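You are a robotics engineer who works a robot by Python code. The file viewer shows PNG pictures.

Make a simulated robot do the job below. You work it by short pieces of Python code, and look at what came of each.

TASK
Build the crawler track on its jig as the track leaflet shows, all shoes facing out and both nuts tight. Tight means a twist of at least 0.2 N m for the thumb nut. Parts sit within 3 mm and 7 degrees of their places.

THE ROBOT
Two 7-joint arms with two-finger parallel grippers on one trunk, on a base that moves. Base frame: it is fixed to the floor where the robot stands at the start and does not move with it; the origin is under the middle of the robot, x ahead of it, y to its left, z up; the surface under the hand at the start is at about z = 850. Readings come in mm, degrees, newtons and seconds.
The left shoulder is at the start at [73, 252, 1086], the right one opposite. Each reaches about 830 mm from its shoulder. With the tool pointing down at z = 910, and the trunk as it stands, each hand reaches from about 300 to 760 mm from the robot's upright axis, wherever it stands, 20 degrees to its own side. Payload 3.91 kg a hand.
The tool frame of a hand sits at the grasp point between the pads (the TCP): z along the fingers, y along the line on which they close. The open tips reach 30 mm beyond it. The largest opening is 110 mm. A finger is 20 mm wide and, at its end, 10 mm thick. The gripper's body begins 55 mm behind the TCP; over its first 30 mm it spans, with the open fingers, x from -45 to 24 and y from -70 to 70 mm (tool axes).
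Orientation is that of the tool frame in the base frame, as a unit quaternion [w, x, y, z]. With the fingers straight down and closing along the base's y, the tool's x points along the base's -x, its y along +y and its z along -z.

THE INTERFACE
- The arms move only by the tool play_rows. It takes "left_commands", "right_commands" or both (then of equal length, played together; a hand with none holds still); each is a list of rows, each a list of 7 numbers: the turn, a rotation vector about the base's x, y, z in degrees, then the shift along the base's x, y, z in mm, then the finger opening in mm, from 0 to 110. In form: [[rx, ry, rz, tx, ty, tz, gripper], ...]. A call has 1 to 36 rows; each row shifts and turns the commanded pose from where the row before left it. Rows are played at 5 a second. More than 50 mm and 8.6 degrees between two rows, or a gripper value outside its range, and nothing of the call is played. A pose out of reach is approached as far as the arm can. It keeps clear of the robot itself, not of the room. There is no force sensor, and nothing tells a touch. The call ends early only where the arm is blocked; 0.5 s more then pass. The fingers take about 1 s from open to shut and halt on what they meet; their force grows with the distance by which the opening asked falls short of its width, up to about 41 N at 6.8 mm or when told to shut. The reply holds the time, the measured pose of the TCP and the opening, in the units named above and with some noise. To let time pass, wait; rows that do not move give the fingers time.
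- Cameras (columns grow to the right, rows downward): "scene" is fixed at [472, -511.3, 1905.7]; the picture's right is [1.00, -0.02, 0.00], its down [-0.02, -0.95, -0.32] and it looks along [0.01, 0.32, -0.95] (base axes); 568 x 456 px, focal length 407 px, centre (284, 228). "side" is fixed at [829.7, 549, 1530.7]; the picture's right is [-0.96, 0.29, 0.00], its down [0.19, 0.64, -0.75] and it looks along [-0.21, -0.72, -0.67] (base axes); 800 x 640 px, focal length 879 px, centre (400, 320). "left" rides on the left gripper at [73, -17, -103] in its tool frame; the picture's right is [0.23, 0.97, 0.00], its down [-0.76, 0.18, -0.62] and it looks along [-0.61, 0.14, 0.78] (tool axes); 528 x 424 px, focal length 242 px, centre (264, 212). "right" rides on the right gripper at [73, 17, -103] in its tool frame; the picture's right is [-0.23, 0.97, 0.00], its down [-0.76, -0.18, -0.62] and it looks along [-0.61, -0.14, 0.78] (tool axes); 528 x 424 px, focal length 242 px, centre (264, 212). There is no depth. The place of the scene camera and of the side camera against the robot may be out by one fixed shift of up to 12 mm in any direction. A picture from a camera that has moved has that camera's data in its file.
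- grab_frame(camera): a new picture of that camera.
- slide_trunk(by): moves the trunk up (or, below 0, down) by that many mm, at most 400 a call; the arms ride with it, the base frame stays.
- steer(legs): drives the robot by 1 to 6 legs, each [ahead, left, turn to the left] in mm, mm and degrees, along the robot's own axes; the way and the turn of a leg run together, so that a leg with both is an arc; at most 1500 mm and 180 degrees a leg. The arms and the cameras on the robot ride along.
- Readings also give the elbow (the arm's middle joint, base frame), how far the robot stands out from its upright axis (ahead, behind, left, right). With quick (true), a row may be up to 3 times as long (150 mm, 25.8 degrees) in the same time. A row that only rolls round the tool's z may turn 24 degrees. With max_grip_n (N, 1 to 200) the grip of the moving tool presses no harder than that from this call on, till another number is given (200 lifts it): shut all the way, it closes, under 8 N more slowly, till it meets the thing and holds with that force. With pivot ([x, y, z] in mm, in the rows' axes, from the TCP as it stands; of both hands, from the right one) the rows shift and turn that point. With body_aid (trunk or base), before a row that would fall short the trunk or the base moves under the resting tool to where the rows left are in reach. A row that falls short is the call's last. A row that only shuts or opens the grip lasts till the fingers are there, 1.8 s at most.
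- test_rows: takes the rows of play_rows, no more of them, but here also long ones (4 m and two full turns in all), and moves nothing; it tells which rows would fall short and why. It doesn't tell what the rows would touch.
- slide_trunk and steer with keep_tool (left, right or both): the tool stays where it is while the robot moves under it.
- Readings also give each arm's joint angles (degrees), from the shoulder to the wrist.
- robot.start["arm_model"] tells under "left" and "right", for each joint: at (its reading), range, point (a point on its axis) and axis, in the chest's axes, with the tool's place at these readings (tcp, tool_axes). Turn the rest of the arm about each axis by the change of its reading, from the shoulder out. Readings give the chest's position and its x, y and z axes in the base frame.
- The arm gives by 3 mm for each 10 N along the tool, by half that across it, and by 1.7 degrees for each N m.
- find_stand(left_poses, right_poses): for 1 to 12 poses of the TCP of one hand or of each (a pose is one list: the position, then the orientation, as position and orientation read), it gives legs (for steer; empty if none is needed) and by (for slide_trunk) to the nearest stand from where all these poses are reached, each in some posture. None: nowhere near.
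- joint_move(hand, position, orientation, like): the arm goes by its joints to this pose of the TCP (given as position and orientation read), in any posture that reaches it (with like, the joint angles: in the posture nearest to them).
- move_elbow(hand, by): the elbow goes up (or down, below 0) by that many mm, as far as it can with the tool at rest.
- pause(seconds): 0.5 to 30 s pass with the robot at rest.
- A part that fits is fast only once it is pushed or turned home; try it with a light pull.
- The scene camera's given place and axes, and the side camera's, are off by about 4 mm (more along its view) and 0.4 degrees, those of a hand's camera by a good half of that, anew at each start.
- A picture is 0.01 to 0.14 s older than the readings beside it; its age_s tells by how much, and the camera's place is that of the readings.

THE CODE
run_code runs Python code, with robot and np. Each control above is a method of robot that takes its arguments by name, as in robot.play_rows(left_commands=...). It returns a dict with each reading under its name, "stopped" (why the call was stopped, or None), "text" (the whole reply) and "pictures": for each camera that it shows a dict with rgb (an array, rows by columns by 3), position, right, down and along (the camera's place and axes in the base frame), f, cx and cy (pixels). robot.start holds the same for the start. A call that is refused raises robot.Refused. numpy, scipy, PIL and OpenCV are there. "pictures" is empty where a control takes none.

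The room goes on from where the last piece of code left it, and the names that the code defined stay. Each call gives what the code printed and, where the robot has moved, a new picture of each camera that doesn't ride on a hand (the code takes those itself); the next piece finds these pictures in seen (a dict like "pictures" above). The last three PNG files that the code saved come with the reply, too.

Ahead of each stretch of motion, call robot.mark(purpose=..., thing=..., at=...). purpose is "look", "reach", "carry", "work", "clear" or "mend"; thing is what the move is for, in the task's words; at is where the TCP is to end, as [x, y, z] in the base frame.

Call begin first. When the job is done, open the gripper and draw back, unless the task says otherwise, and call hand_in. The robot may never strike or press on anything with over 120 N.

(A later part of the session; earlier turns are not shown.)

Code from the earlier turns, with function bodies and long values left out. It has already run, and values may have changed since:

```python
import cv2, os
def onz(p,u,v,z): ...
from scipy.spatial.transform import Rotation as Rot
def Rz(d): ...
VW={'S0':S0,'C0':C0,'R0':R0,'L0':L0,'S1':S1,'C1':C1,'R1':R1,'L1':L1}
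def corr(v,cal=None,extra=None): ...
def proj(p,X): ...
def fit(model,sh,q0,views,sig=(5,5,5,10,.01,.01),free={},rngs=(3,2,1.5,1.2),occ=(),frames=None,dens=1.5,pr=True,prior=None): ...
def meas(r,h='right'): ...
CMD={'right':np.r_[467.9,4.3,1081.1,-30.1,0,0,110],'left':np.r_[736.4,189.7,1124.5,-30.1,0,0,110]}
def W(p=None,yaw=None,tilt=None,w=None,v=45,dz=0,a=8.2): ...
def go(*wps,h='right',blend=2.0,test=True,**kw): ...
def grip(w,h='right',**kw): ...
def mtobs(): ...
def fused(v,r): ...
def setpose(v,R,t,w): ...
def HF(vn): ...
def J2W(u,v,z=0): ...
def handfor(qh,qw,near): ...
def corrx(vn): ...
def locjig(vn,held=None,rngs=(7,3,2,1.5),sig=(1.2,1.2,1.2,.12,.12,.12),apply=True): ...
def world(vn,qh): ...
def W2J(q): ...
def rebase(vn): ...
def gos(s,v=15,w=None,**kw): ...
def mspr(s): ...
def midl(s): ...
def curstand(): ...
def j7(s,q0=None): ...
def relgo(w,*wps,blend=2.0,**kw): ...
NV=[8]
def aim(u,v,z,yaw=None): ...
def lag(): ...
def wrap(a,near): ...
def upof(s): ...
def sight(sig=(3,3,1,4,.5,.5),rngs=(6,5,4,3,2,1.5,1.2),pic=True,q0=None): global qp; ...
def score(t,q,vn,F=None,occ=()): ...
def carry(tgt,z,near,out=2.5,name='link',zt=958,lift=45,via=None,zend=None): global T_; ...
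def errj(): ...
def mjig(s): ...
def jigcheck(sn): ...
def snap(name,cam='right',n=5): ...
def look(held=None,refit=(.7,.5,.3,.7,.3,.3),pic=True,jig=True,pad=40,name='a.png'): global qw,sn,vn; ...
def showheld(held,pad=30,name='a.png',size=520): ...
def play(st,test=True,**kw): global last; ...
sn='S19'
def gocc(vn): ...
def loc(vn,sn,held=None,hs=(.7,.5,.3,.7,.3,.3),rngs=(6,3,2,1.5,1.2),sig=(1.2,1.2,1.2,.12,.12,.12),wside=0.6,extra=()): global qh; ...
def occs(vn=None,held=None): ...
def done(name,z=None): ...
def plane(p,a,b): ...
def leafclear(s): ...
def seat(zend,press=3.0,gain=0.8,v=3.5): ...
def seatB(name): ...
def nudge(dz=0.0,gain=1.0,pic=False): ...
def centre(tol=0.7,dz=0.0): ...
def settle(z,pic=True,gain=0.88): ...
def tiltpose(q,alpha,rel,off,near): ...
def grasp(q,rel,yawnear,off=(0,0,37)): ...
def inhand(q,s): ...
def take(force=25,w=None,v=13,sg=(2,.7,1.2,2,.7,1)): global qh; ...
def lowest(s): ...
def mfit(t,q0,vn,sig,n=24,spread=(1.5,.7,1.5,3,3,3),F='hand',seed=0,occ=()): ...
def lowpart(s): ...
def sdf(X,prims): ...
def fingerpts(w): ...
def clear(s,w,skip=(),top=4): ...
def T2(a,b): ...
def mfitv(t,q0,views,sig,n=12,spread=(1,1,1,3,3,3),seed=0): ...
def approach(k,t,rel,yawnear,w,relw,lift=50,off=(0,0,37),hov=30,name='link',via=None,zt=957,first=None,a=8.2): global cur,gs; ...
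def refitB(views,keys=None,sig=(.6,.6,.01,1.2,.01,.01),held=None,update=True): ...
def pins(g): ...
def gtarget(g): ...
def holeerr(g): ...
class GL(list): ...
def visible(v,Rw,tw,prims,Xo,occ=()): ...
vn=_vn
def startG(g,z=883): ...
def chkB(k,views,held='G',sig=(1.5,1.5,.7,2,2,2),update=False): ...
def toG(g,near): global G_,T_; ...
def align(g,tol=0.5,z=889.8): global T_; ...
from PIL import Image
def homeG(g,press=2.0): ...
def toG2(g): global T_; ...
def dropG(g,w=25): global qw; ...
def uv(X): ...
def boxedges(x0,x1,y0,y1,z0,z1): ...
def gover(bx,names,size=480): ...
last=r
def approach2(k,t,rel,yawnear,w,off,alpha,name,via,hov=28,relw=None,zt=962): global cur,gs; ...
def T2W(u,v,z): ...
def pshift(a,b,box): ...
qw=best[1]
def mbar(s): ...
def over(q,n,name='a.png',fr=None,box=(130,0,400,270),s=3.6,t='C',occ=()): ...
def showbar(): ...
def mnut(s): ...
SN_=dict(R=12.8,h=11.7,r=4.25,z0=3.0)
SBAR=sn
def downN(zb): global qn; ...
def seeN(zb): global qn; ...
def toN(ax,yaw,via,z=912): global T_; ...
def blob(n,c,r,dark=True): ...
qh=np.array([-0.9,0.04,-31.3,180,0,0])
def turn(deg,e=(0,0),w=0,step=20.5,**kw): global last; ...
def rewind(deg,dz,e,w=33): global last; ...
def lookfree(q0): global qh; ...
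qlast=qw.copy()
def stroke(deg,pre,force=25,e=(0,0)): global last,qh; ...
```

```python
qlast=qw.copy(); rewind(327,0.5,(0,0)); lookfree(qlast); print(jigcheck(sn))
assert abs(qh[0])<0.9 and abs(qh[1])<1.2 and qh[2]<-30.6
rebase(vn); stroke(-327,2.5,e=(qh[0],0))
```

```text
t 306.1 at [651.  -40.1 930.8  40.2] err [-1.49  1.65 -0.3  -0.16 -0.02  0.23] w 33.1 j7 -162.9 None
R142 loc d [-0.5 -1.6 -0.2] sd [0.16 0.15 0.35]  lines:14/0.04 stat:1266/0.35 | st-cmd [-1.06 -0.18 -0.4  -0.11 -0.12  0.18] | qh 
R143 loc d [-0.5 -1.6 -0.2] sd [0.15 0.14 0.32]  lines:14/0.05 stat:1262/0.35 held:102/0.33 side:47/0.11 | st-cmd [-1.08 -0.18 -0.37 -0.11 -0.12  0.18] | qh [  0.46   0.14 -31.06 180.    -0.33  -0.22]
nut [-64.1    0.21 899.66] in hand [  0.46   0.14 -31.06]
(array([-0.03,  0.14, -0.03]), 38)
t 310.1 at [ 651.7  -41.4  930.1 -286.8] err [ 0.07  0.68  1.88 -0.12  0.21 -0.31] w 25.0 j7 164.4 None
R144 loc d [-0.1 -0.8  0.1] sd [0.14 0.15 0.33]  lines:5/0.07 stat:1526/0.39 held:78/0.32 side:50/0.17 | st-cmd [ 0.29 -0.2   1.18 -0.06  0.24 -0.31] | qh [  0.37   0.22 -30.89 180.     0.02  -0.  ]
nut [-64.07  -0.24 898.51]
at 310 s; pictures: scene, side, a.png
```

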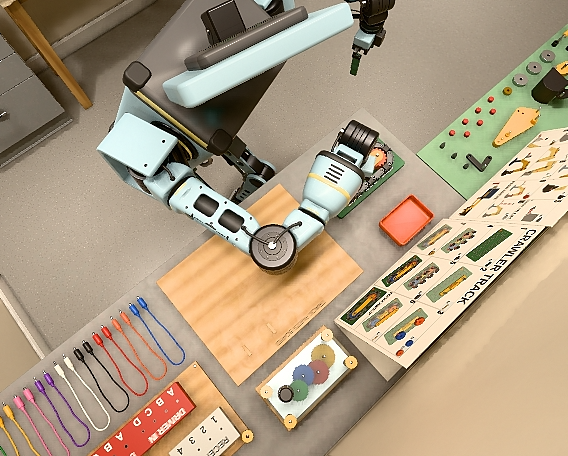

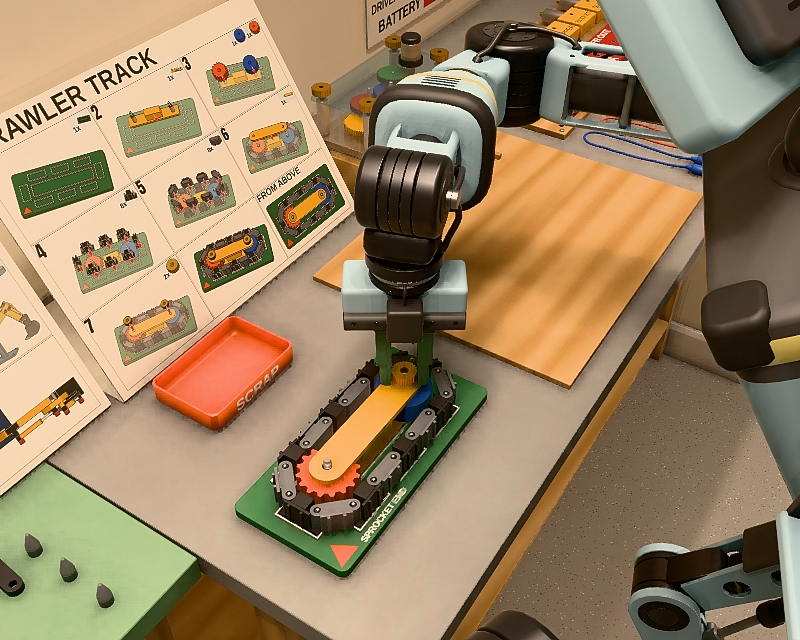

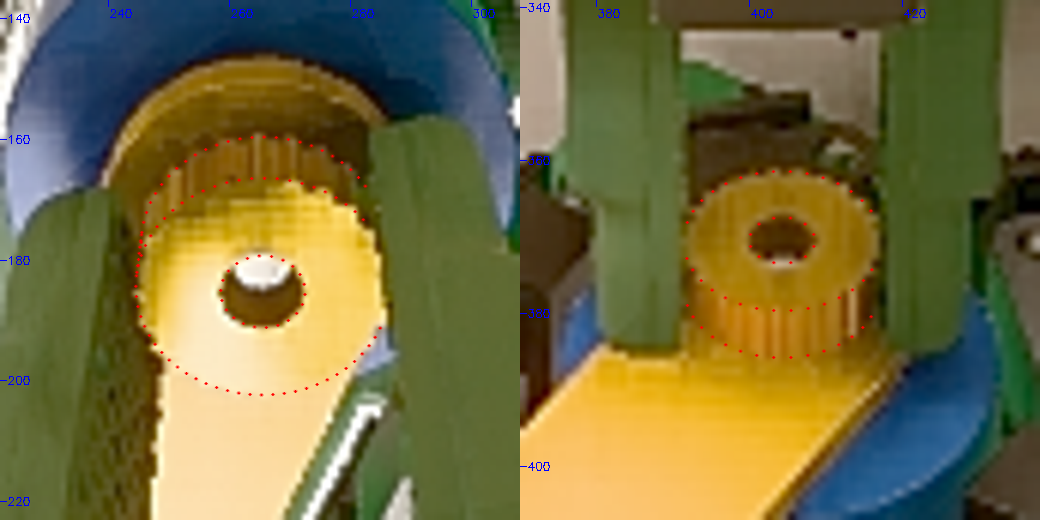

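```python
qlast=qw.copy(); rewind(327,2.4,(qh[0]*0.7,0)); lookfree(qlast); print(jigcheck(sn)); VA=vn
assert abs(qh[0])<0.9 and abs(qh[1])<1.2 and qh[2]<-31
rebase(vn); stroke(-327,1.2,force=6,e=(qh[0],0)); print(jigcheck(sn))
```

```text
t 314.2 at [652.2 -41.1 929.6  40.2] err [ 0.49  0.73 -1.02 -0.05  0.13 -0.05] w 32.9 j7 -162.8 None
R145 loc d [-0.6 -0.9  0. ] sd [0.17 0.17 0.42]  lines:4/0.09 stat:1270/0.39 | st-cmd [-0.44 -0.05 -0.6  -0.02  0.06 -0.11] | qh 
R146 loc d [-0.6 -1.   0. ] sd [0.16 0.16 0.37]  lines:5/0.10 stat:1255/0.39 held:106/0.31 side:48/0.19 | st-cmd [-0.44 -0.07 -0.58 -0.02  0.06 -0.11] | qh [  0.3   -0.58 -31.57 180.    -0.3   -0.1 ]
nut [-64.28  -0.4  898.47] in hand [  0.3   -0.58 -31.57]
(array([-0.04,  0.16, -0.03]), 42)
t 318.6 at [ 651.8  -42.1  928.9 -287.2] err [ 0.39 -0.11  0.06 -0.52  0.19 -0.19] w 25.4 j7 164.7 None
R147 loc d [-0.6 -1.5 -0.5] sd [0.14 0.15 0.32]  lines:3/0.01 stat:1509/0.33 held:80/0.31 side:51/0.14 | st-cmd [ 0.45 -0.37 -0.46 -0.46  0.1  -0.21] | qh [  0.66   0.17 -31.17 180.     0.01   0.05]
nut [-63.92  -0.15 897.22]
(array([-0.04,  0.16, -0.03]), 40)
at 319 s; pictures: scene, side, a.png
```

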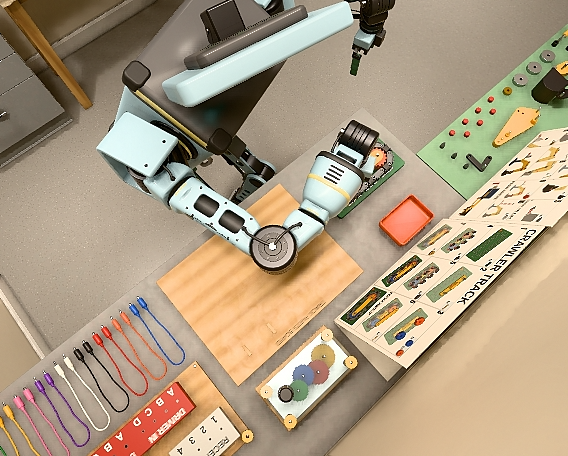

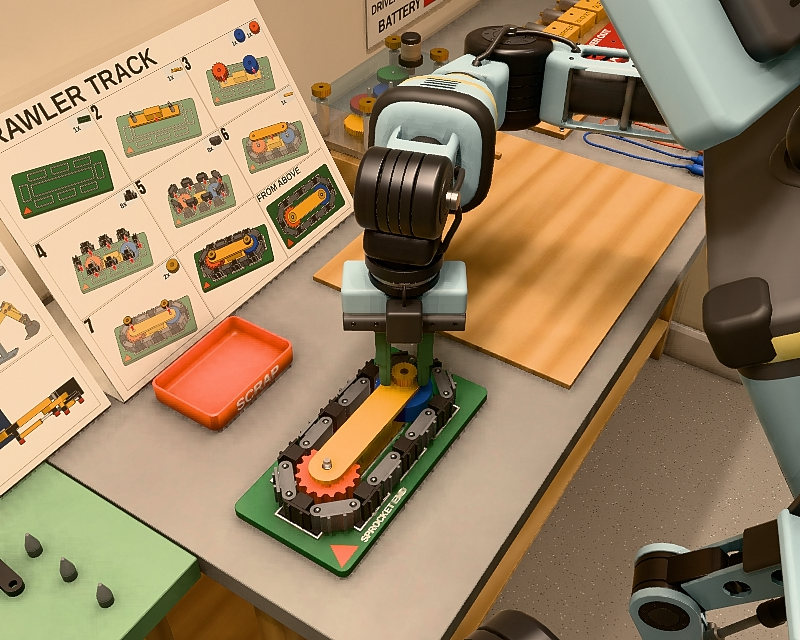

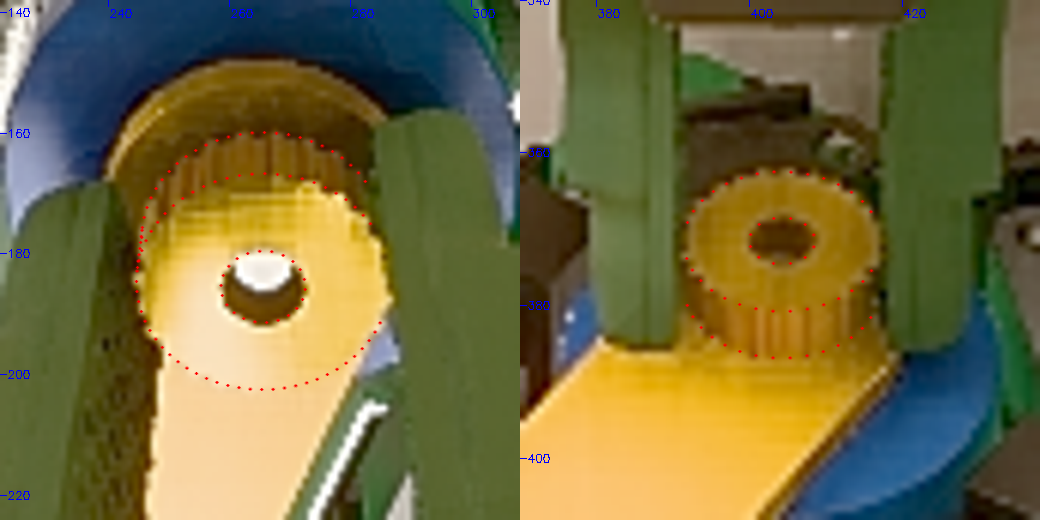

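```python
def knurl(n,q=None,z=None):
    """brightness round the nut's rim in hand axes"""
    q=qh if q is None else q; v=corr(VW[n]); Rf,tf=HF(n); a=np.radians(np.arange(120,240,0.5)); rows=[]
    for zz in np.arange(5.5,12.6,0.25):
        X=np.c_[q[0]+12.7*np.cos(a),q[1]+12.7*np.sin(a),np.full_like(a,q[2]+zz)]@Rf.T+tf; p=proj(v,X).astype(np.float32)-.5
        rows.append(cv2.remap(VW[n]['rgb'],p[None,:,0],p[None,:,1],cv2.INTER_CUBIC)[0])
    return np.array(rows)
def kphase(n,q=None):
    g=knurl(n,q).astype(float).sum(2).mean(0); a=np.arange(120,240,0.5); g=g/gaussian_filter1d(g,14)-1; wv=np.hanning(len(a)); out={}
    for N in range(20,41): out[N]=(g*wv*np.exp(-1j*np.radians(a-180)*N)).sum()/wv.sum()
    return out
from scipy.ndimage import gaussian_filter1d
qlast=qw.copy(); rewind(327,1.3,(qh[0]*0.7,0)); lookfree(qlast); 
assert abs(qh[0])<0.9 and abs(qh[1])<1.2 and qh[2]<-31
rebase(vn); grip(0,max_grip_n=6); qh[1]=.2; look('N',refit=(.4,.2,.5,.01,.3,.3),pad=22); K0=(vn,qh.copy())
o=kphase(vn); print({N:round(abs(c),3) for N,c in o.items()})
go(W(dz=-0.8,v=2),blend=1); turn(-140,(qh[0],0) if abs(qh[0])>.25 else (0,0)); look('N',refit=(.4,.2,.5,.01,.3,.3),pad=22); print('nut',W2J(qw)[:3].round(2),jigcheck(sn)); K1=(vn,qh.copy())
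Image.fromarray(cv2.resize(np.vstack([knurl(*K0),knurl(*K1)]),None,fx=5,fy=5)).save('b.png')
```

```text
t 322.9 at [652.9 -40.  930.9  40.1] err [ 1.35  1.55  0.76 -0.14  0.   -0.09] w 33.5 j7 -162.5 None
R148 loc d [-0.9 -1.1 -0.1] sd [0.16 0.17 0.4 ]  lines:6/0.06 stat:1250/0.37 | st-cmd [ 0.55  0.27  0.33 -0.18 -0.07 -0.12] | qh 
R149 loc d [-0.9 -1.1 -0.2] sd [0.15 0.16 0.35]  lines:6/0.05 stat:1232/0.37 held:104/0.33 side:51/0.14 | st-cmd [ 0.55  0.28  0.28 -0.18 -0.07 -0.12] | qh [ -0.22  -0.56 -33.23 180.    -0.17  -0.05]
nut [-63.74  -0.5  897.19] in hand [ -0.22  -0.56 -33.23]
r t 323.8 n 1 at [653.  -40.  931.   40.1] err [ 0.9  1.3  0.6  0.   0.1 -0.1] w 25.0 j7 -162.5
R150 loc d [-0.9 -1.1 -0. ] sd [0.15 0.16 0.32]  lines:6/0.02 stat:1322/0.35 held:86/0.27 side:41/0.17 | st-cmd [ 0.09  0.02  0.25 -0.01  0.04 -0.08] | qh [ -0.39   0.17 -33.29 180.    -0.16  -0.06]
{20: np.float64(0.011), 21: np.float64(0.016), 22: np.float64(0.025), 23: np.float64(0.035), 24: np.float64(0.042), 25: np.float64(0.043), 26: np.float64(0.04), 27: np.float64(0.032), 28: np.float64(0.023), 29: np.float64(0.015), 30: np.float64(0.012), 31: np.float64(0.013), 32: np.float64(0.017), 33: np.float64(0.02), 34: np.float64(0.022), 35: np.float64(0.023), 36: np.float64(0.023), 37: np.float64(0.02), 38: np.float64(0.015), 39: np.float64(0.009), 40: np.float64(0.005)}
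r t 324.5 n 1 at [652.5 -40.4 930.9  40.1] err [ 0.4  0.9  1.3  0.   0.2 -0.3] w 25.0 j7 -162.5
t 326.6 n 8 at [ 650.8  -41.2  930.4 -100.1] err [-0.94  0.69  0.78 -0.16 -0.02  0.18] w 25.0 j7 -22.4 None
R151 loc d [ 0.6 -0.3 -0.8] sd [0.18 0.18 0.3 ]  lines:9/0.04 stat:1320/0.40 held:81/0.34 side:22/0.24 | st-cmd [ 0.06  0.54 -0.09 -0.13 -0.02  0.19] | qh [  0.03   0.08 -32.73 180.    -0.11  -0.02]
nut [-63.74   0.01 896.8 ] (array([-0.04,  0.16, -0.03]), 37)
at 327 s; pictures: scene, side, a.png, b.png
```

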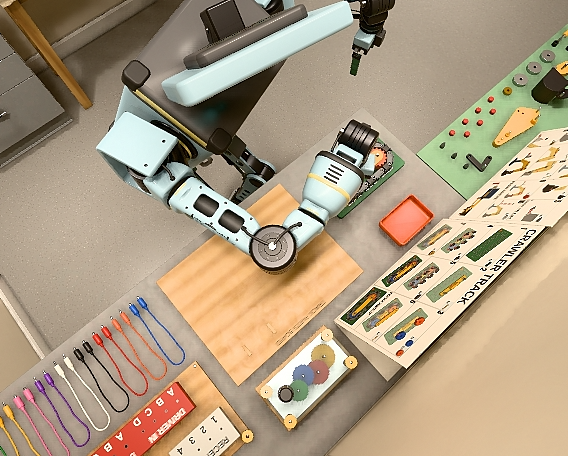

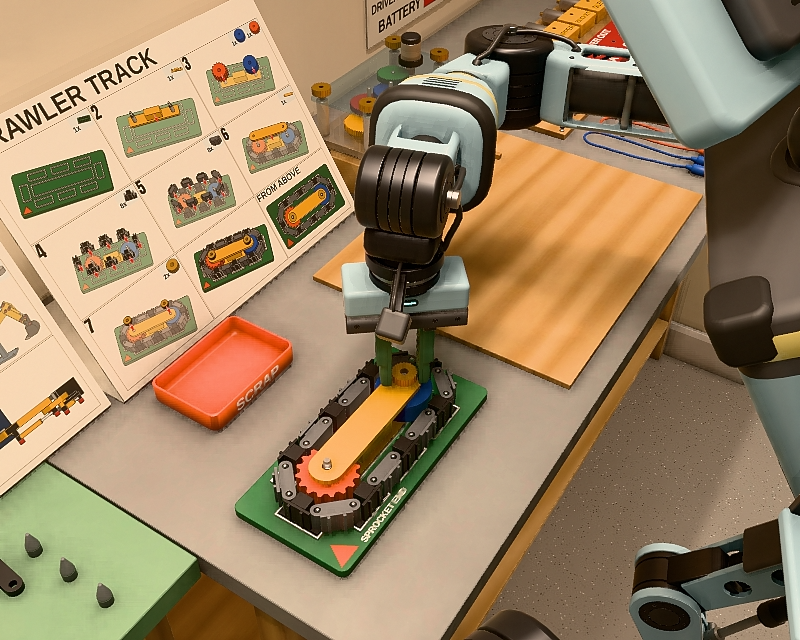

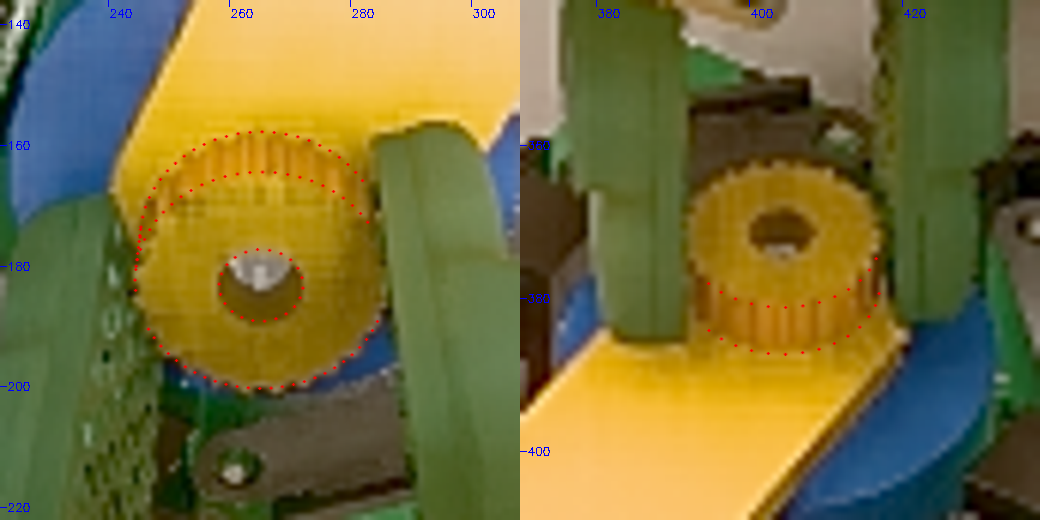

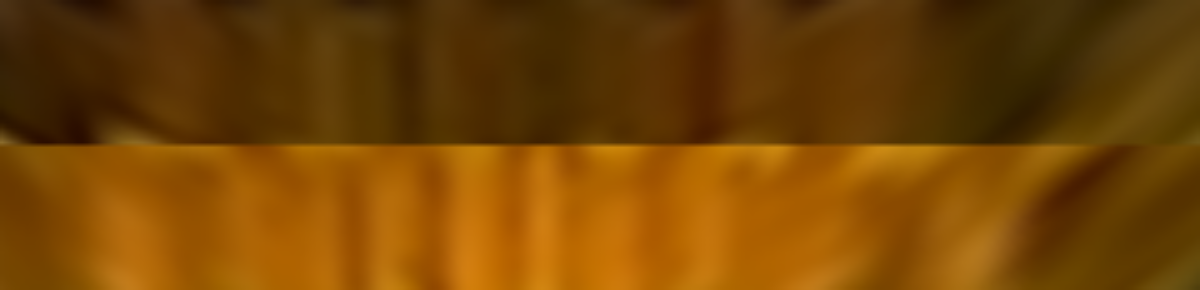

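```python
def polar(v,c,R=np.eye(3),a0=0,a1=360,rr=np.arange(10.5,15,0.1)):
    a=np.radians(np.arange(a0,a1,0.5)); X=np.stack([np.outer(rr,np.cos(a)),np.outer(rr,np.sin(a)),np.zeros((len(rr),len(a)))],-1)@R.T+c
    p=proj(v,X).astype(np.float32)-.5; return cv2.remap(v['rgb'],p[...,0],p[...,1],cv2.INTER_CUBIC)
def phand(n,q): Rf,tf=HF(n); return polar(corr(VW[n]),Rf@(q[:3]+[0,0,13])+tf,Rf,-180,180)
def pside(n,q): Rf,tf=HF(n); return polar(corr(VW['S'+n[1:]]),Rf@(q[:3]+[0,0,13])+tf,np.eye(3),-180,180)
ims=[phand(*K0),phand(*K1),pside(*K0),pside(*K1)]
Image.fromarray((255*(cv2.resize(np.vstack(ims),None,fx=2.2,fy=4)/255.)**.7).astype(np.uint8)).save('a.png')
```

```text
at 327 s; pictures: a.png
```

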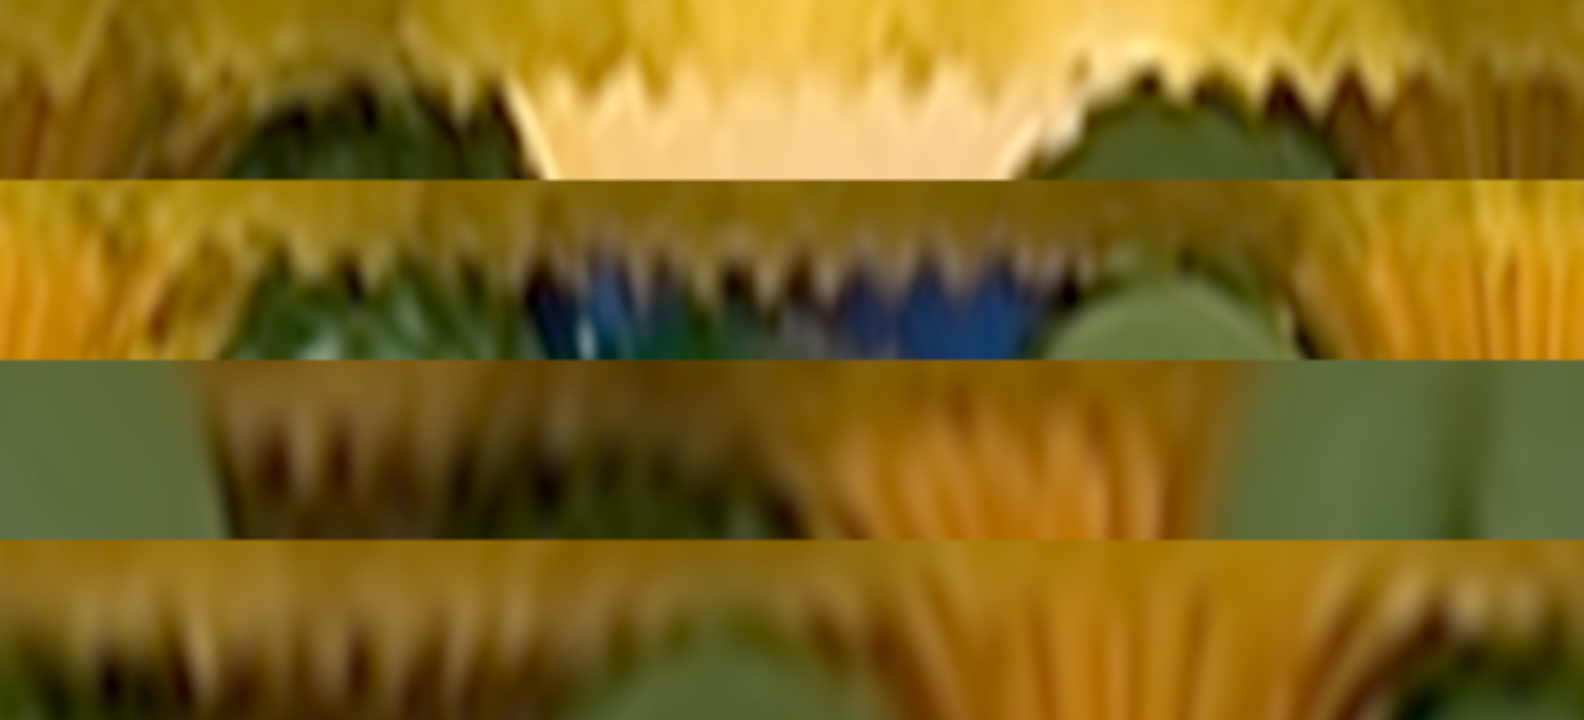

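```python
def phase(P,N=24,arc=None):
    P=P.astype(float); rr=np.arange(10.5,15,0.1); a=np.arange(-180,180,0.5)
    I=gaussian_filter1d(P[(rr>10.6)&(rr<11.5)].mean(0),8,axis=0,mode='wrap'); O=gaussian_filter1d(P[(rr>13.8)&(rr<14.6)].mean(0),8,axis=0,mode='wrap'); M=P[(rr>12.1)&(rr<13.3)].mean(0)
    d=I-O; c2=(d*d).sum(1); f=((M-O)*d).sum(1)/(c2+200); f=np.clip(f,-.3,1.3); f-=gaussian_filter1d(f,16,mode='wrap'); w=c2/(c2+2500)
    if arc is not None: w=w*(np.abs(wrap(a-arc[0],0))<arc[1])
    z=(f*w*np.exp(1j*np.radians(a)*N)).sum()/w.sum(); return round(float(np.degrees(np.angle(z))/N),2),round(float(abs(z)),3)
def refq(n,q):
    q2,_=fit(mnut,SN_,q,[n],frames=[HF(n)],sig=(1,.5,.05,.01,.01,.01),rngs=(2,1.5,1.2),pr=False); return q2
def ph(n,q=None):
    q=refq(n,qh if q is None else q); a=phase(phand(n,q)); b=phase(pside(n,q)); y=VW[n]['st'][3]
    print(n,'yaw',round(y,2),'hand',a,'-> world',round((a[0]+y+7.5)%15-7.5,2),'side',b); return a[0]
for n,q in(('R134',[-.9,.2,-31.5]),('R136',[-.9,.2,-31.5]),('R137',[-.9,.2,-31.5]),('R138',[-.9,.2,-31.5]),('R140',[0,.57,-31.9]),('R141',[0,.2,-31.9]),('R143',[.46,.14,-31]),('R144',[.4,.2,-30.9]),('R146',[.3,-.58,-31.6]),('R147',[.66,.17,-31.2]),('R149',[-.2,-.56,-33.2]),('R150',[-.4,.17,-33.3]),('R151',[0,.1,-32.7])):
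    ph(n,np.r_[q,180,0,0.])
```

```text
R134 yaw 37.92 hand (-3.43, 0.086) -> world 4.49 side (5.06, 0.123)
R136 yaw 37.93 hand (-3.11, 0.1) -> world 4.82 side (5.09, 0.124)
R137 yaw -121.7 hand (-3.09, 0.128) -> world -4.79 side (-4.73, 0.06)
R138 yaw -286.56 hand (-3.21, 0.102) -> world -4.77 side (-4.37, 0.085)
R140 yaw 40.4 hand (-0.19, 0.146) -> world -4.79 side (-5.01, 0.056)
R141 yaw -286.62 hand (0.28, 0.128) -> world -1.34 side (-0.76, 0.092)
R143 yaw 40.29 hand (3.39, 0.15) -> world -1.32 side (-1.17, 0.088)
R144 yaw -286.77 hand (3.63, 0.097) -> world 1.86 side (2.36, 0.098)
R146 yaw 40.27 hand (6.8, 0.135) -> world 2.07 side (3.42, 0.086)
R147 yaw -287.18 hand (-3.56, 0.118) -> world -5.74 side (-5.74, 0.109)
R149 yaw 40.09 hand (-1.0, 0.161) -> world -5.91 side (-6.9, 0.104)
R150 yaw 40.08 hand (-1.18, 0.144) -> world -6.1 side (-5.46, 0.096)
R151 yaw -100.04 hand (-5.41, 0.11) -> world -0.45 side (-0.27, 0.066)
at 327 s; pictures: none, as the robot has not moved
```

```python
def tight(deg,force=None,pre=0):
    global last
    c=CMD['right']; rows=[]
    if force: rows.append([0,0,0,0,0,0,0])
    if pre: rows.append([0,0,0,0,0,-float(pre),0])
    n=int(np.ceil(abs(deg)/12)); rows+=[[0,0,deg/n,0,0,0,0]]*n
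    r=robot.play_rows(right_commands=rows,**({'max_grip_n':force} if force else {})); last=r
    c[2]-=pre; c[3]+=deg; c[4:6]=Rz(deg)[:2,:2]@c[4:6]; c[6]=0
    m=meas(r,'right'); print('t',r['t'],'err',(m-c[:6]).round(2),'w',r['right_width'],'j7',r['right_joint angles'][6],r['stopped'])
    look('N',refit=(.4,.2,.5,.01,.3,.3),pad=22); print('nut',W2J(qw)[:3].round(2),'jig',jigcheck(sn)); state()
def state():
    p=ph(vn); print('  side shift: jig',pshift(SBAR,sn,(315,538,375,585))[0],'S stud',pshift(SBAR,sn,(306,452,345,490))[0]); return p
state(); tight(-7,18,2.2)
```

```text
R151 yaw -100.04 hand (-5.39, 0.11) -> world -0.43 side (-0.25, 0.065)
  side shift: jig [-0.02 -0.03] S stud [-0.31 -0.12]
t 327.6 err [ 0.26  0.59  2.18  0.07 -0.02  0.02] w 24.8 j7 -15.4 None
R152 loc d [-0.2  0.4 -0.6] sd [0.17 0.17 0.31]  lines:8/0.08 stat:1393/0.40 held:83/0.29 side:22/0.34 | st-cmd [-0.    0.85  1.65  0.07  0.03  0.08] | qh [  0.32   0.01 -32.25 180.    -0.09   0.01]
nut [-63.83   0.14 896.82] jig (array([-0.04,  0.16, -0.03]), 38)
R152 yaw -106.84 hand (0.9, 0.086) -> world -0.94 side (-0.93, 0.044)
  side shift: jig [ 0.01 -0.03] S stud [-0.26 -0.11]
at 328 s; pictures: scene, side, a.png
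```

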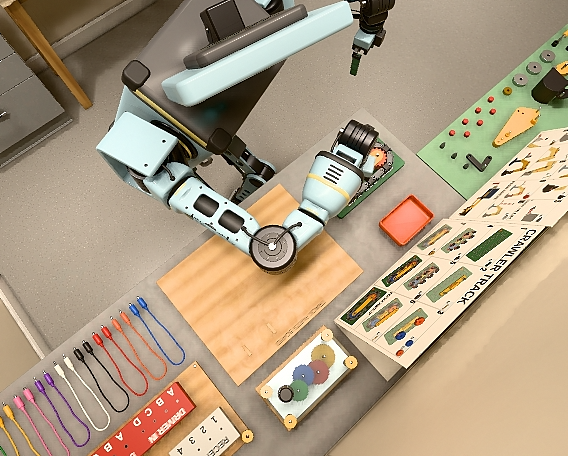

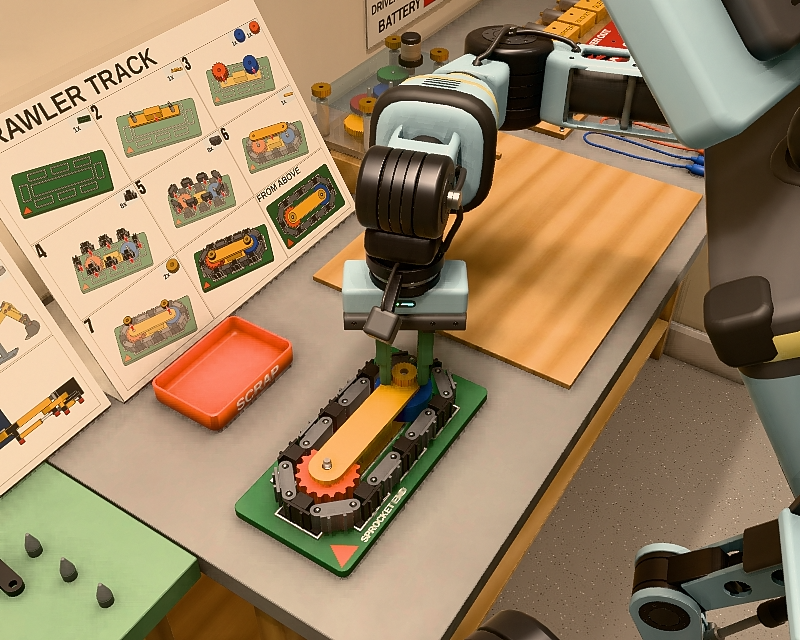

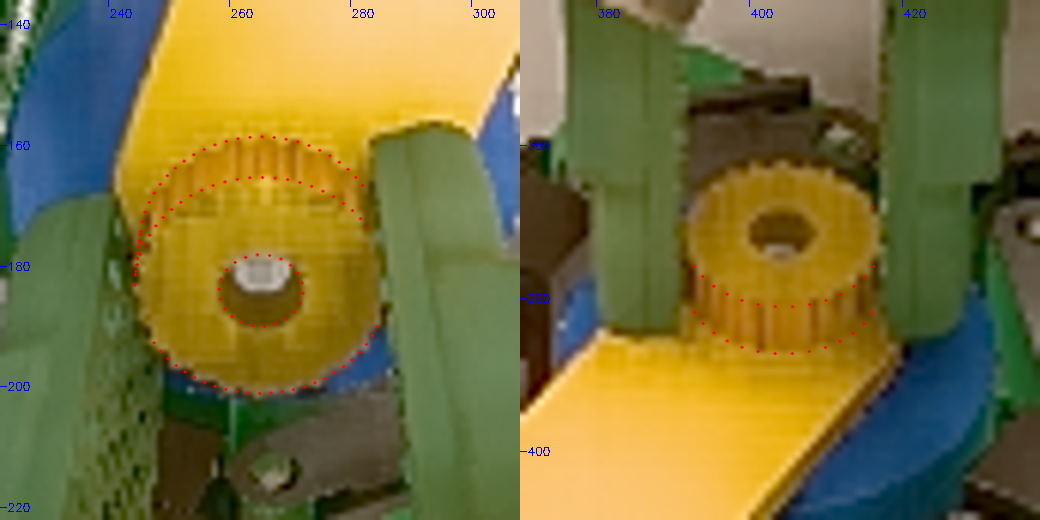

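```python
tight(-8,32,0.6)
```

```text
t 328.6 err [ 0.26  0.69  2.68  0.16 -0.07  0.12] w 24.7 j7 -7.6 None
R153 loc d [-0.1 -0.2  0.5] sd [0.17 0.16 0.27]  lines:13/0.11 stat:1351/0.39 held:80/0.26 side:35/0.20 | st-cmd [0.12 0.87 2.4  0.14 0.03 0.08] | qh [  0.4    0.02 -32.07 180.    -0.11   0.03]
nut [-63.82   0.06 897.15] jig (array([-0.03,  0.14, -0.03]), 37)
R153 yaw -114.76 hand (1.29, 0.093) -> world 6.53 side (6.5, 0.076)
  side shift: jig [ 0.01 -0.05] S stud [-0.26 -0.11]
at 329 s; pictures: scene, side, a.png
```

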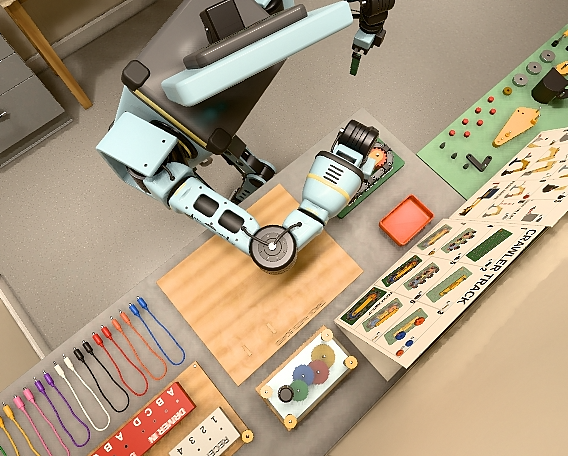

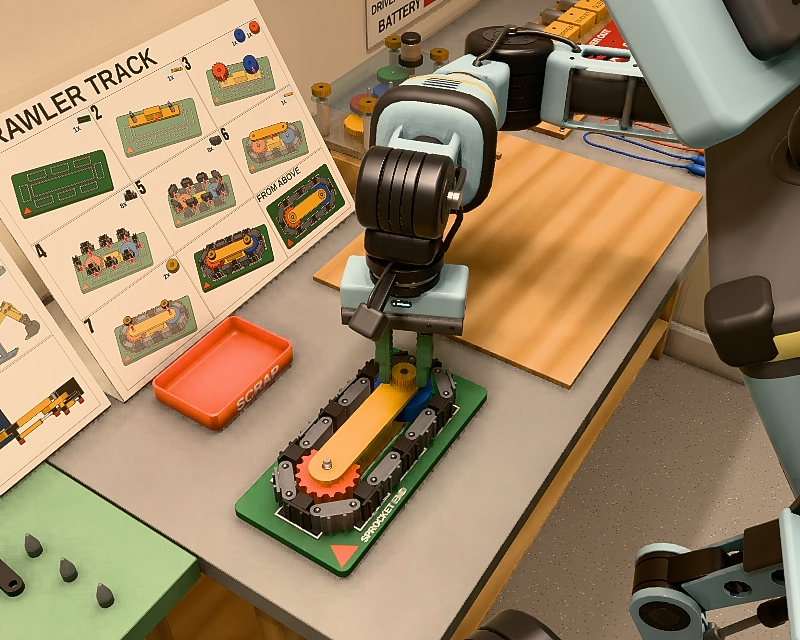

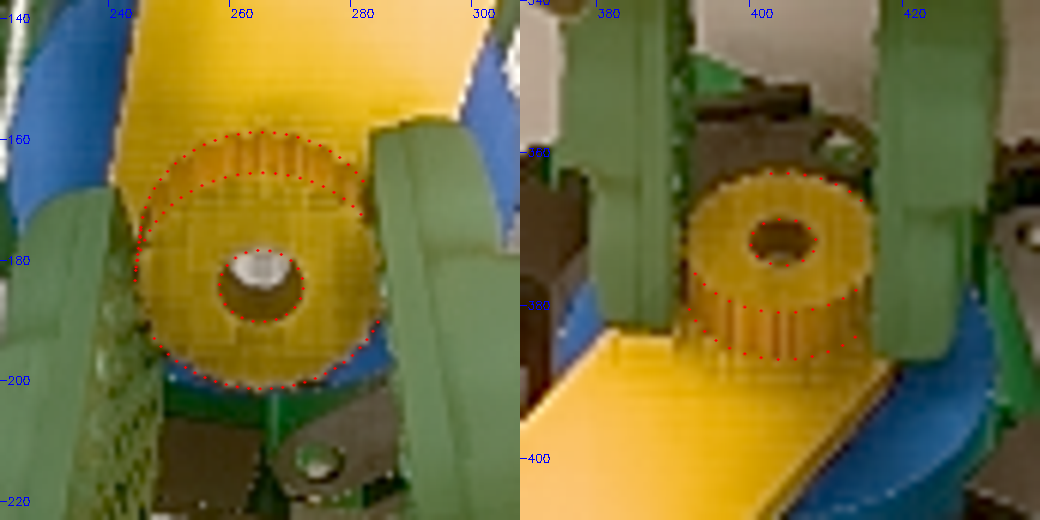

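```python
tight(-11)
```

```text
t 329.1 err [0.56 1.09 2.28 0.17 0.11 0.07] w 24.8 j7 3.3 None
R154 loc d [-0.4  0.4  0.1] sd [0.17 0.17 0.23]  lines:20/0.10 stat:1326/0.40 held:78/0.33 side:40/0.20 | st-cmd [0.67 1.22 2.33 0.28 0.12 0.12] | qh [  0.82   0.04 -31.7  180.    -0.12   0.07]
nut [-63.61  -0.04 897.45] jig (array([-0.03,  0.15, -0.03]), 39)
R154 yaw -125.63 hand (-5.97, 0.133) -> world 3.4 side (3.49, 0.111)
  side shift: jig [ 0.   -0.05] S stud [-0.3  -0.11]
at 329 s; pictures: scene, side, a.png
```

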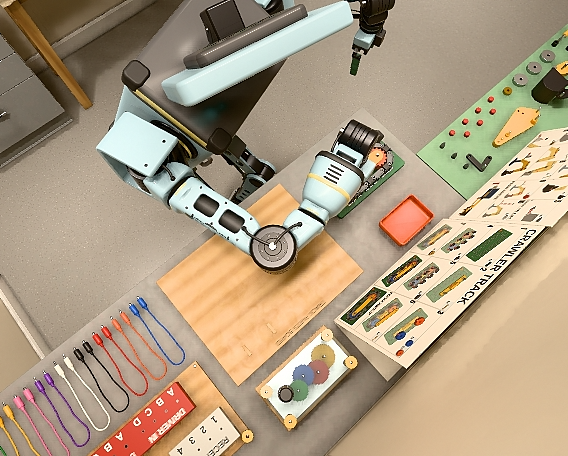

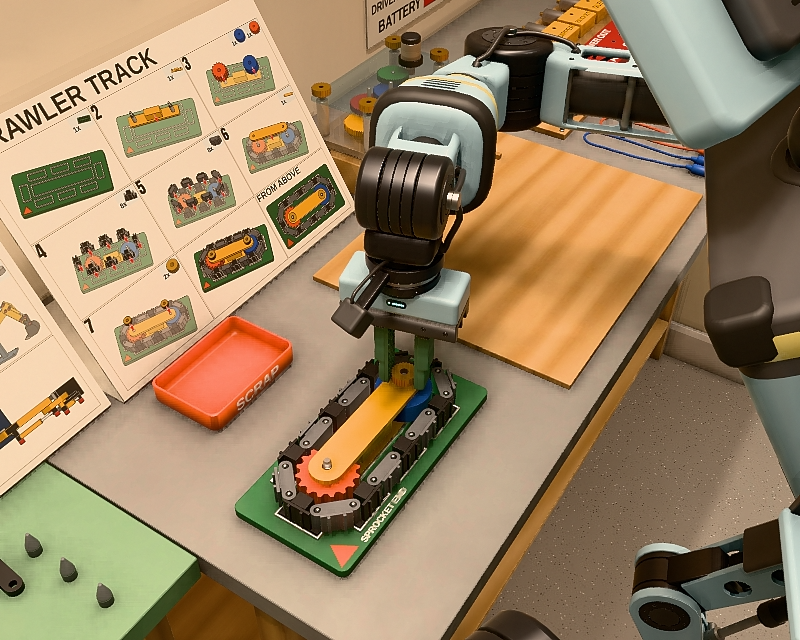

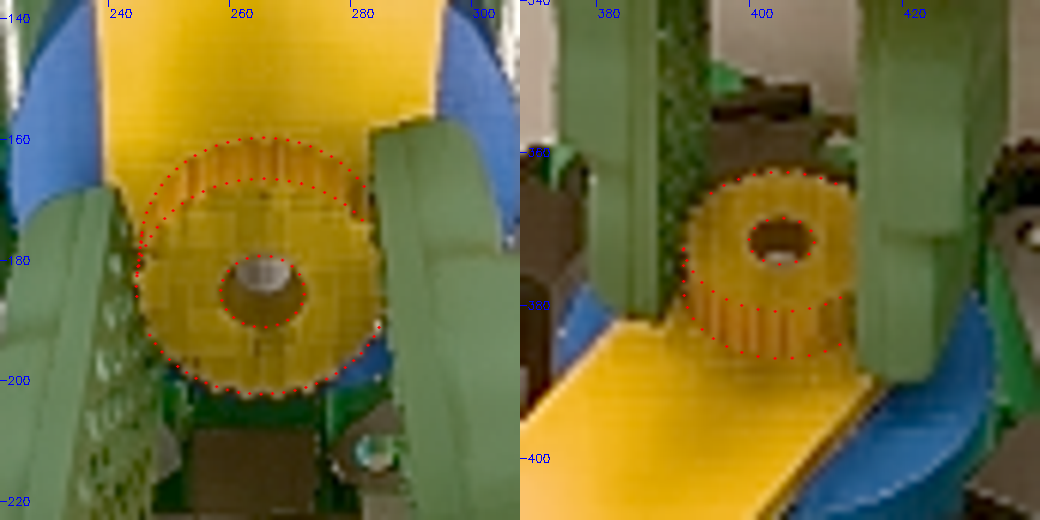

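```python
def tight(deg,force=None,pre=0,step=8):
    global last
    c=CMD['right']; rows=[]
    if force: rows+=[[0,0,0,0,0,0,0]]*2
    if pre: rows.append([0,0,0,0,0,-float(pre),0])
    n=int(np.ceil(abs(deg)/step)); rows+=[[0,0,deg/n,0,0,0,0]]*n
    r=robot.play_rows(right_commands=rows,**({'max_grip_n':force} if force else {})); last=r
    c[2]-=pre; c[3]+=deg; c[4:6]=Rz(deg)[:2,:2]@c[4:6]; c[6]=0
    m=meas(r,'right'); print('t',r['t'],'err',(m-c[:6]).round(2),'w',r['right_width'],'j7',r['right_joint angles'][6],r['stopped'])
    look('N',refit=(.4,.2,.5,.01,.3,.3),pad=22); print('nut',W2J(qw)[:3].round(2),'jig',jigcheck(sn)); state()
tight(-22,200)
```

```text
t 330.4 err [ 0.16 -0.31  2.98  0.32  0.26  0.06] w 24.8 j7 25.3 None
R155 loc d [ 0.2  0.4 -0.9] sd [0.17 0.17 0.25]  lines:17/0.07 stat:1395/0.37 held:81/0.34 side:36/0.24 | st-cmd [ 0.3   1.09  1.58  0.36  0.32 -0.  ] | qh [  0.91  -0.01 -31.43 180.    -0.1    0.07]
nut [-64.01   0.51 896.97] jig (array([-0.03,  0.14, -0.04]), 38)
R155 yaw -147.55 hand (-4.21, 0.119) -> world -1.76 side (-0.91, 0.072)
  side shift: jig [-0.02 -0.04] S stud [-0.2  -0.11]
at 330 s; pictures: scene, side, a.png
```

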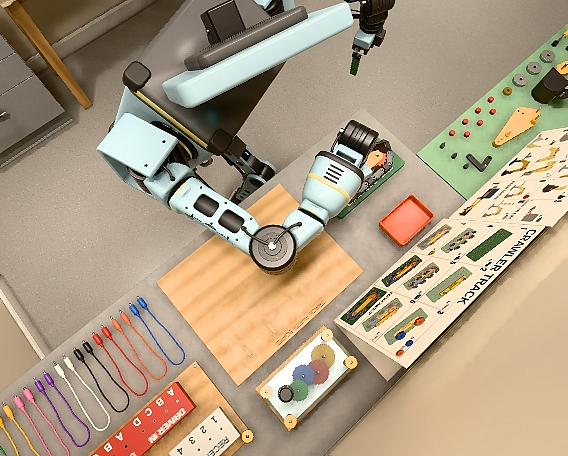

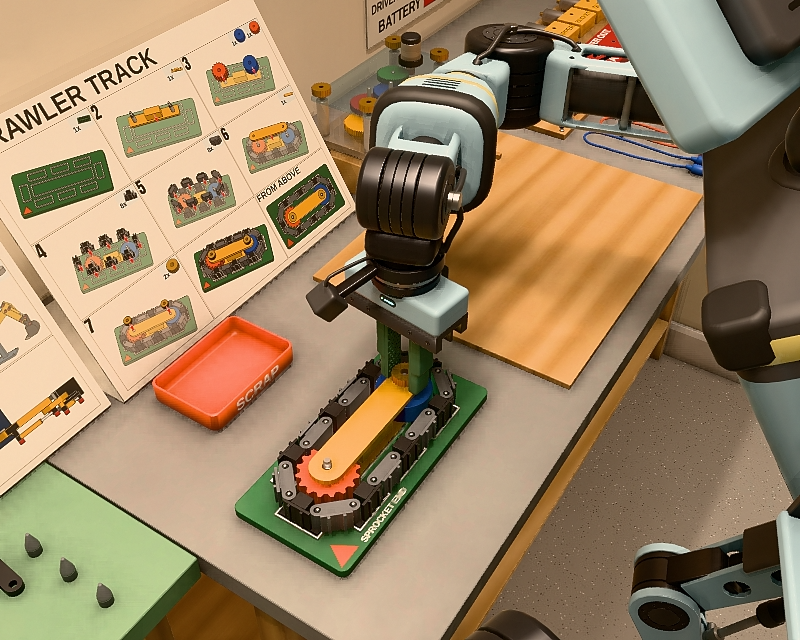

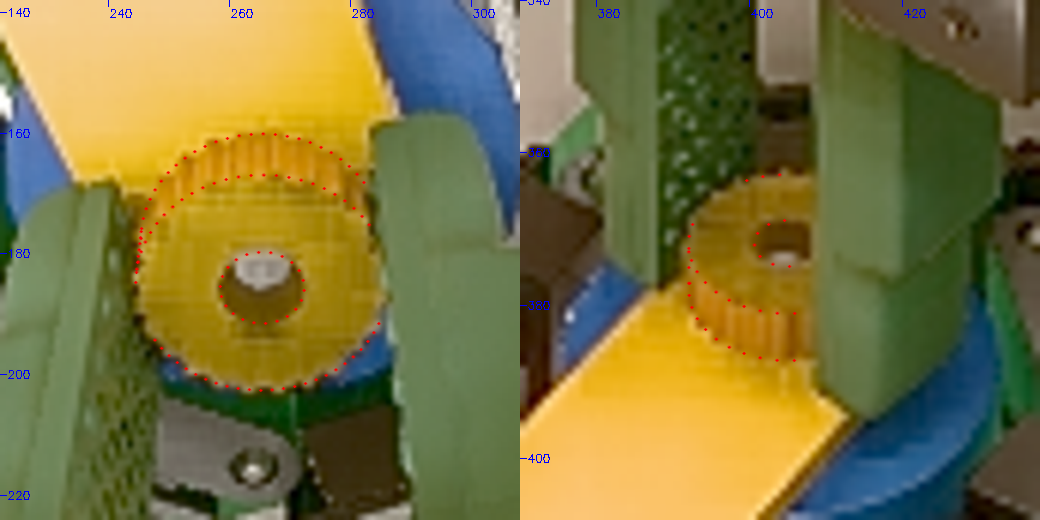

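```python
tight(-7)
```

```text
t 330.9 err [-0.04 -0.41  2.98  0.31  0.16  0.01] w 24.9 j7 32.4 None
R156 loc d [-0.  -0.1 -0.9] sd [0.18 0.17 0.28]  stat:1336/0.36 held:82/0.31 side:31/0.28 | st-cmd [-0.04  0.72  1.38  0.33  0.15  0.05] | qh [  0.65  -0.03 -31.49 180.    -0.08   0.04]
nut [-64.31   0.46 896.71] jig (array([-0.03,  0.15, -0.02]), 37)
R156 yaw -154.58 hand (2.62, 0.106) -> world -1.96 side (-1.09, 0.06)
  side shift: jig [-0.   -0.02] S stud [-0.33 -0.16]
at 331 s; pictures: scene, side, a.png
```

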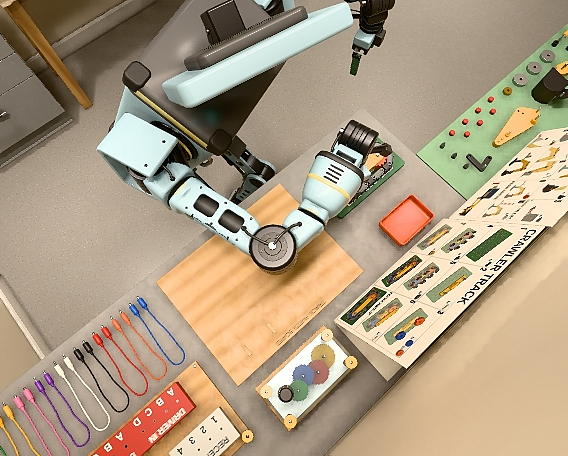

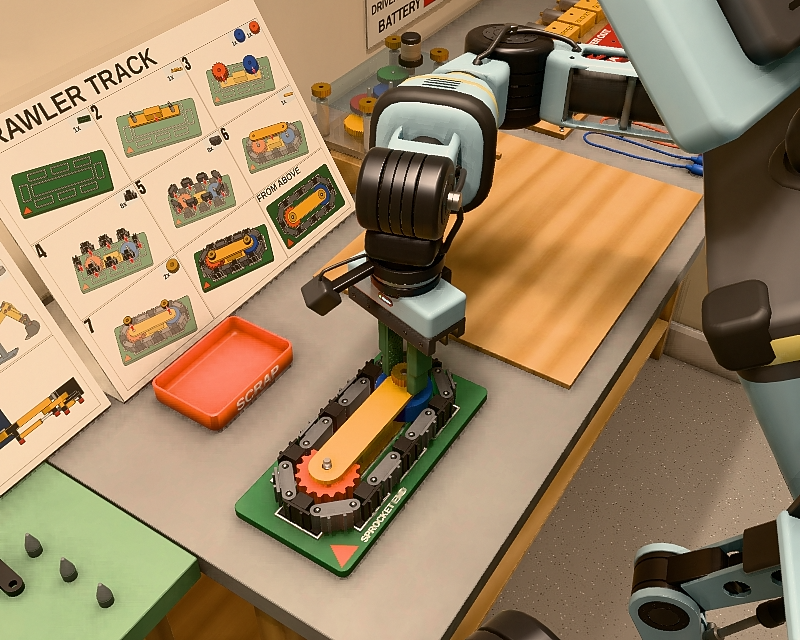

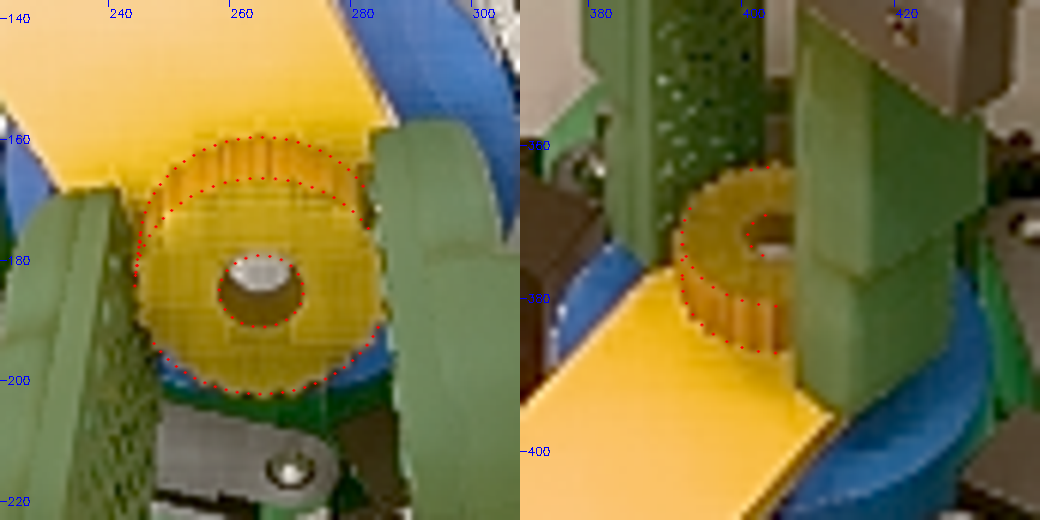

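```python
def relpose(a,b,mask=None):
    """hand's motion between two hand pictures, from the still scene (ECC on the plane z)"""
    A=cv2.cvtColor(VW[a]['rgb'],cv2.COLOR_RGB2GRAY); B=cv2.cvtColor(VW[b]['rgb'],cv2.COLOR_RGB2GRAY)
    m=np.zeros_like(A); m[5:150,5:-5]=255; m[150:225,5:190]=255; m[150:215,340:-5]=255
    p=cv2.goodFeaturesToTrack(A,300,0.01,5,mask=m); q,st,_=cv2.calcOpticalFlowPyrLK(A,B,p,None,winSize=(15,15)); p=p[st[:,0]==1,0]+.5; q=q[st[:,0]==1,0]+.5
    v=corr(VW[a]); X=np.array([onz(v,*u,880) for u in p]); t0=VW[a]['tcp'][1]
    def f(x): return (proj(v,(X-t0-x[:3])@Rot.from_rotvec(np.radians(x[3:])).as_matrix()+t0)-q).ravel()
    from scipy.optimize import least_squares
    r=least_squares(f,np.zeros(6),loss='soft_l1',f_scale=0.15); return r.x.round(3),len(p),np.median(np.abs(r.fun)).round(2)
VT=vn; p=CMD['right'][:3]
robot.mark(purpose='clear',thing='thumb nut',at=[float(p[0]),float(p[1]),float(p[2]+1.5)])
s=CMD['right'].copy(); s[2]+=1.5; s[6]=0; s2=s.copy(); s2[6]=34
play({'right':np.array([s,s2])},test=False); qlast=qw.copy(); lookfree(qlast); print(relpose(VT,vn)); state()
```

```text
r t 331.6 n 2 at [ 651.8  -42.2  929.6 -155.3] err [ 0.1 -0.3  1.3 -0.4 -0.   0.2] w 33.4 j7 33.2
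R157 loc d [ 0.7  0.5 -1.5] sd [0.18 0.17 0.3 ]  stat:1387/0.36 | st-cmd [ 0.27  0.74 -0.39 -0.36  0.05  0.19] | qh 
R158 loc d [ 0.7  0.5 -1.5] sd [0.17 0.17 0.27]  stat:1363/0.35 held:100/0.33 side:40/0.08 | st-cmd [ 0.3   0.75 -0.39 -0.35  0.06  0.19] | qh [  0.33  -0.12 -30.74 180.    -0.06   0.09]
nut [-63.79   0.28 897.19] in hand [  0.33  -0.12 -30.74]
(array([ 0.366,  0.152, -0.023, -0.221,  0.127, -0.753]), 238, np.float64(0.17))
R158 yaw -155.26 hand (3.25, 0.099) -> world -2.01 side (-2.49, 0.072)
  side shift: jig [-0.02 -0.02] S stud [-0.21 -0.1 ]
at 332 s; pictures: scene, side, a.png
```

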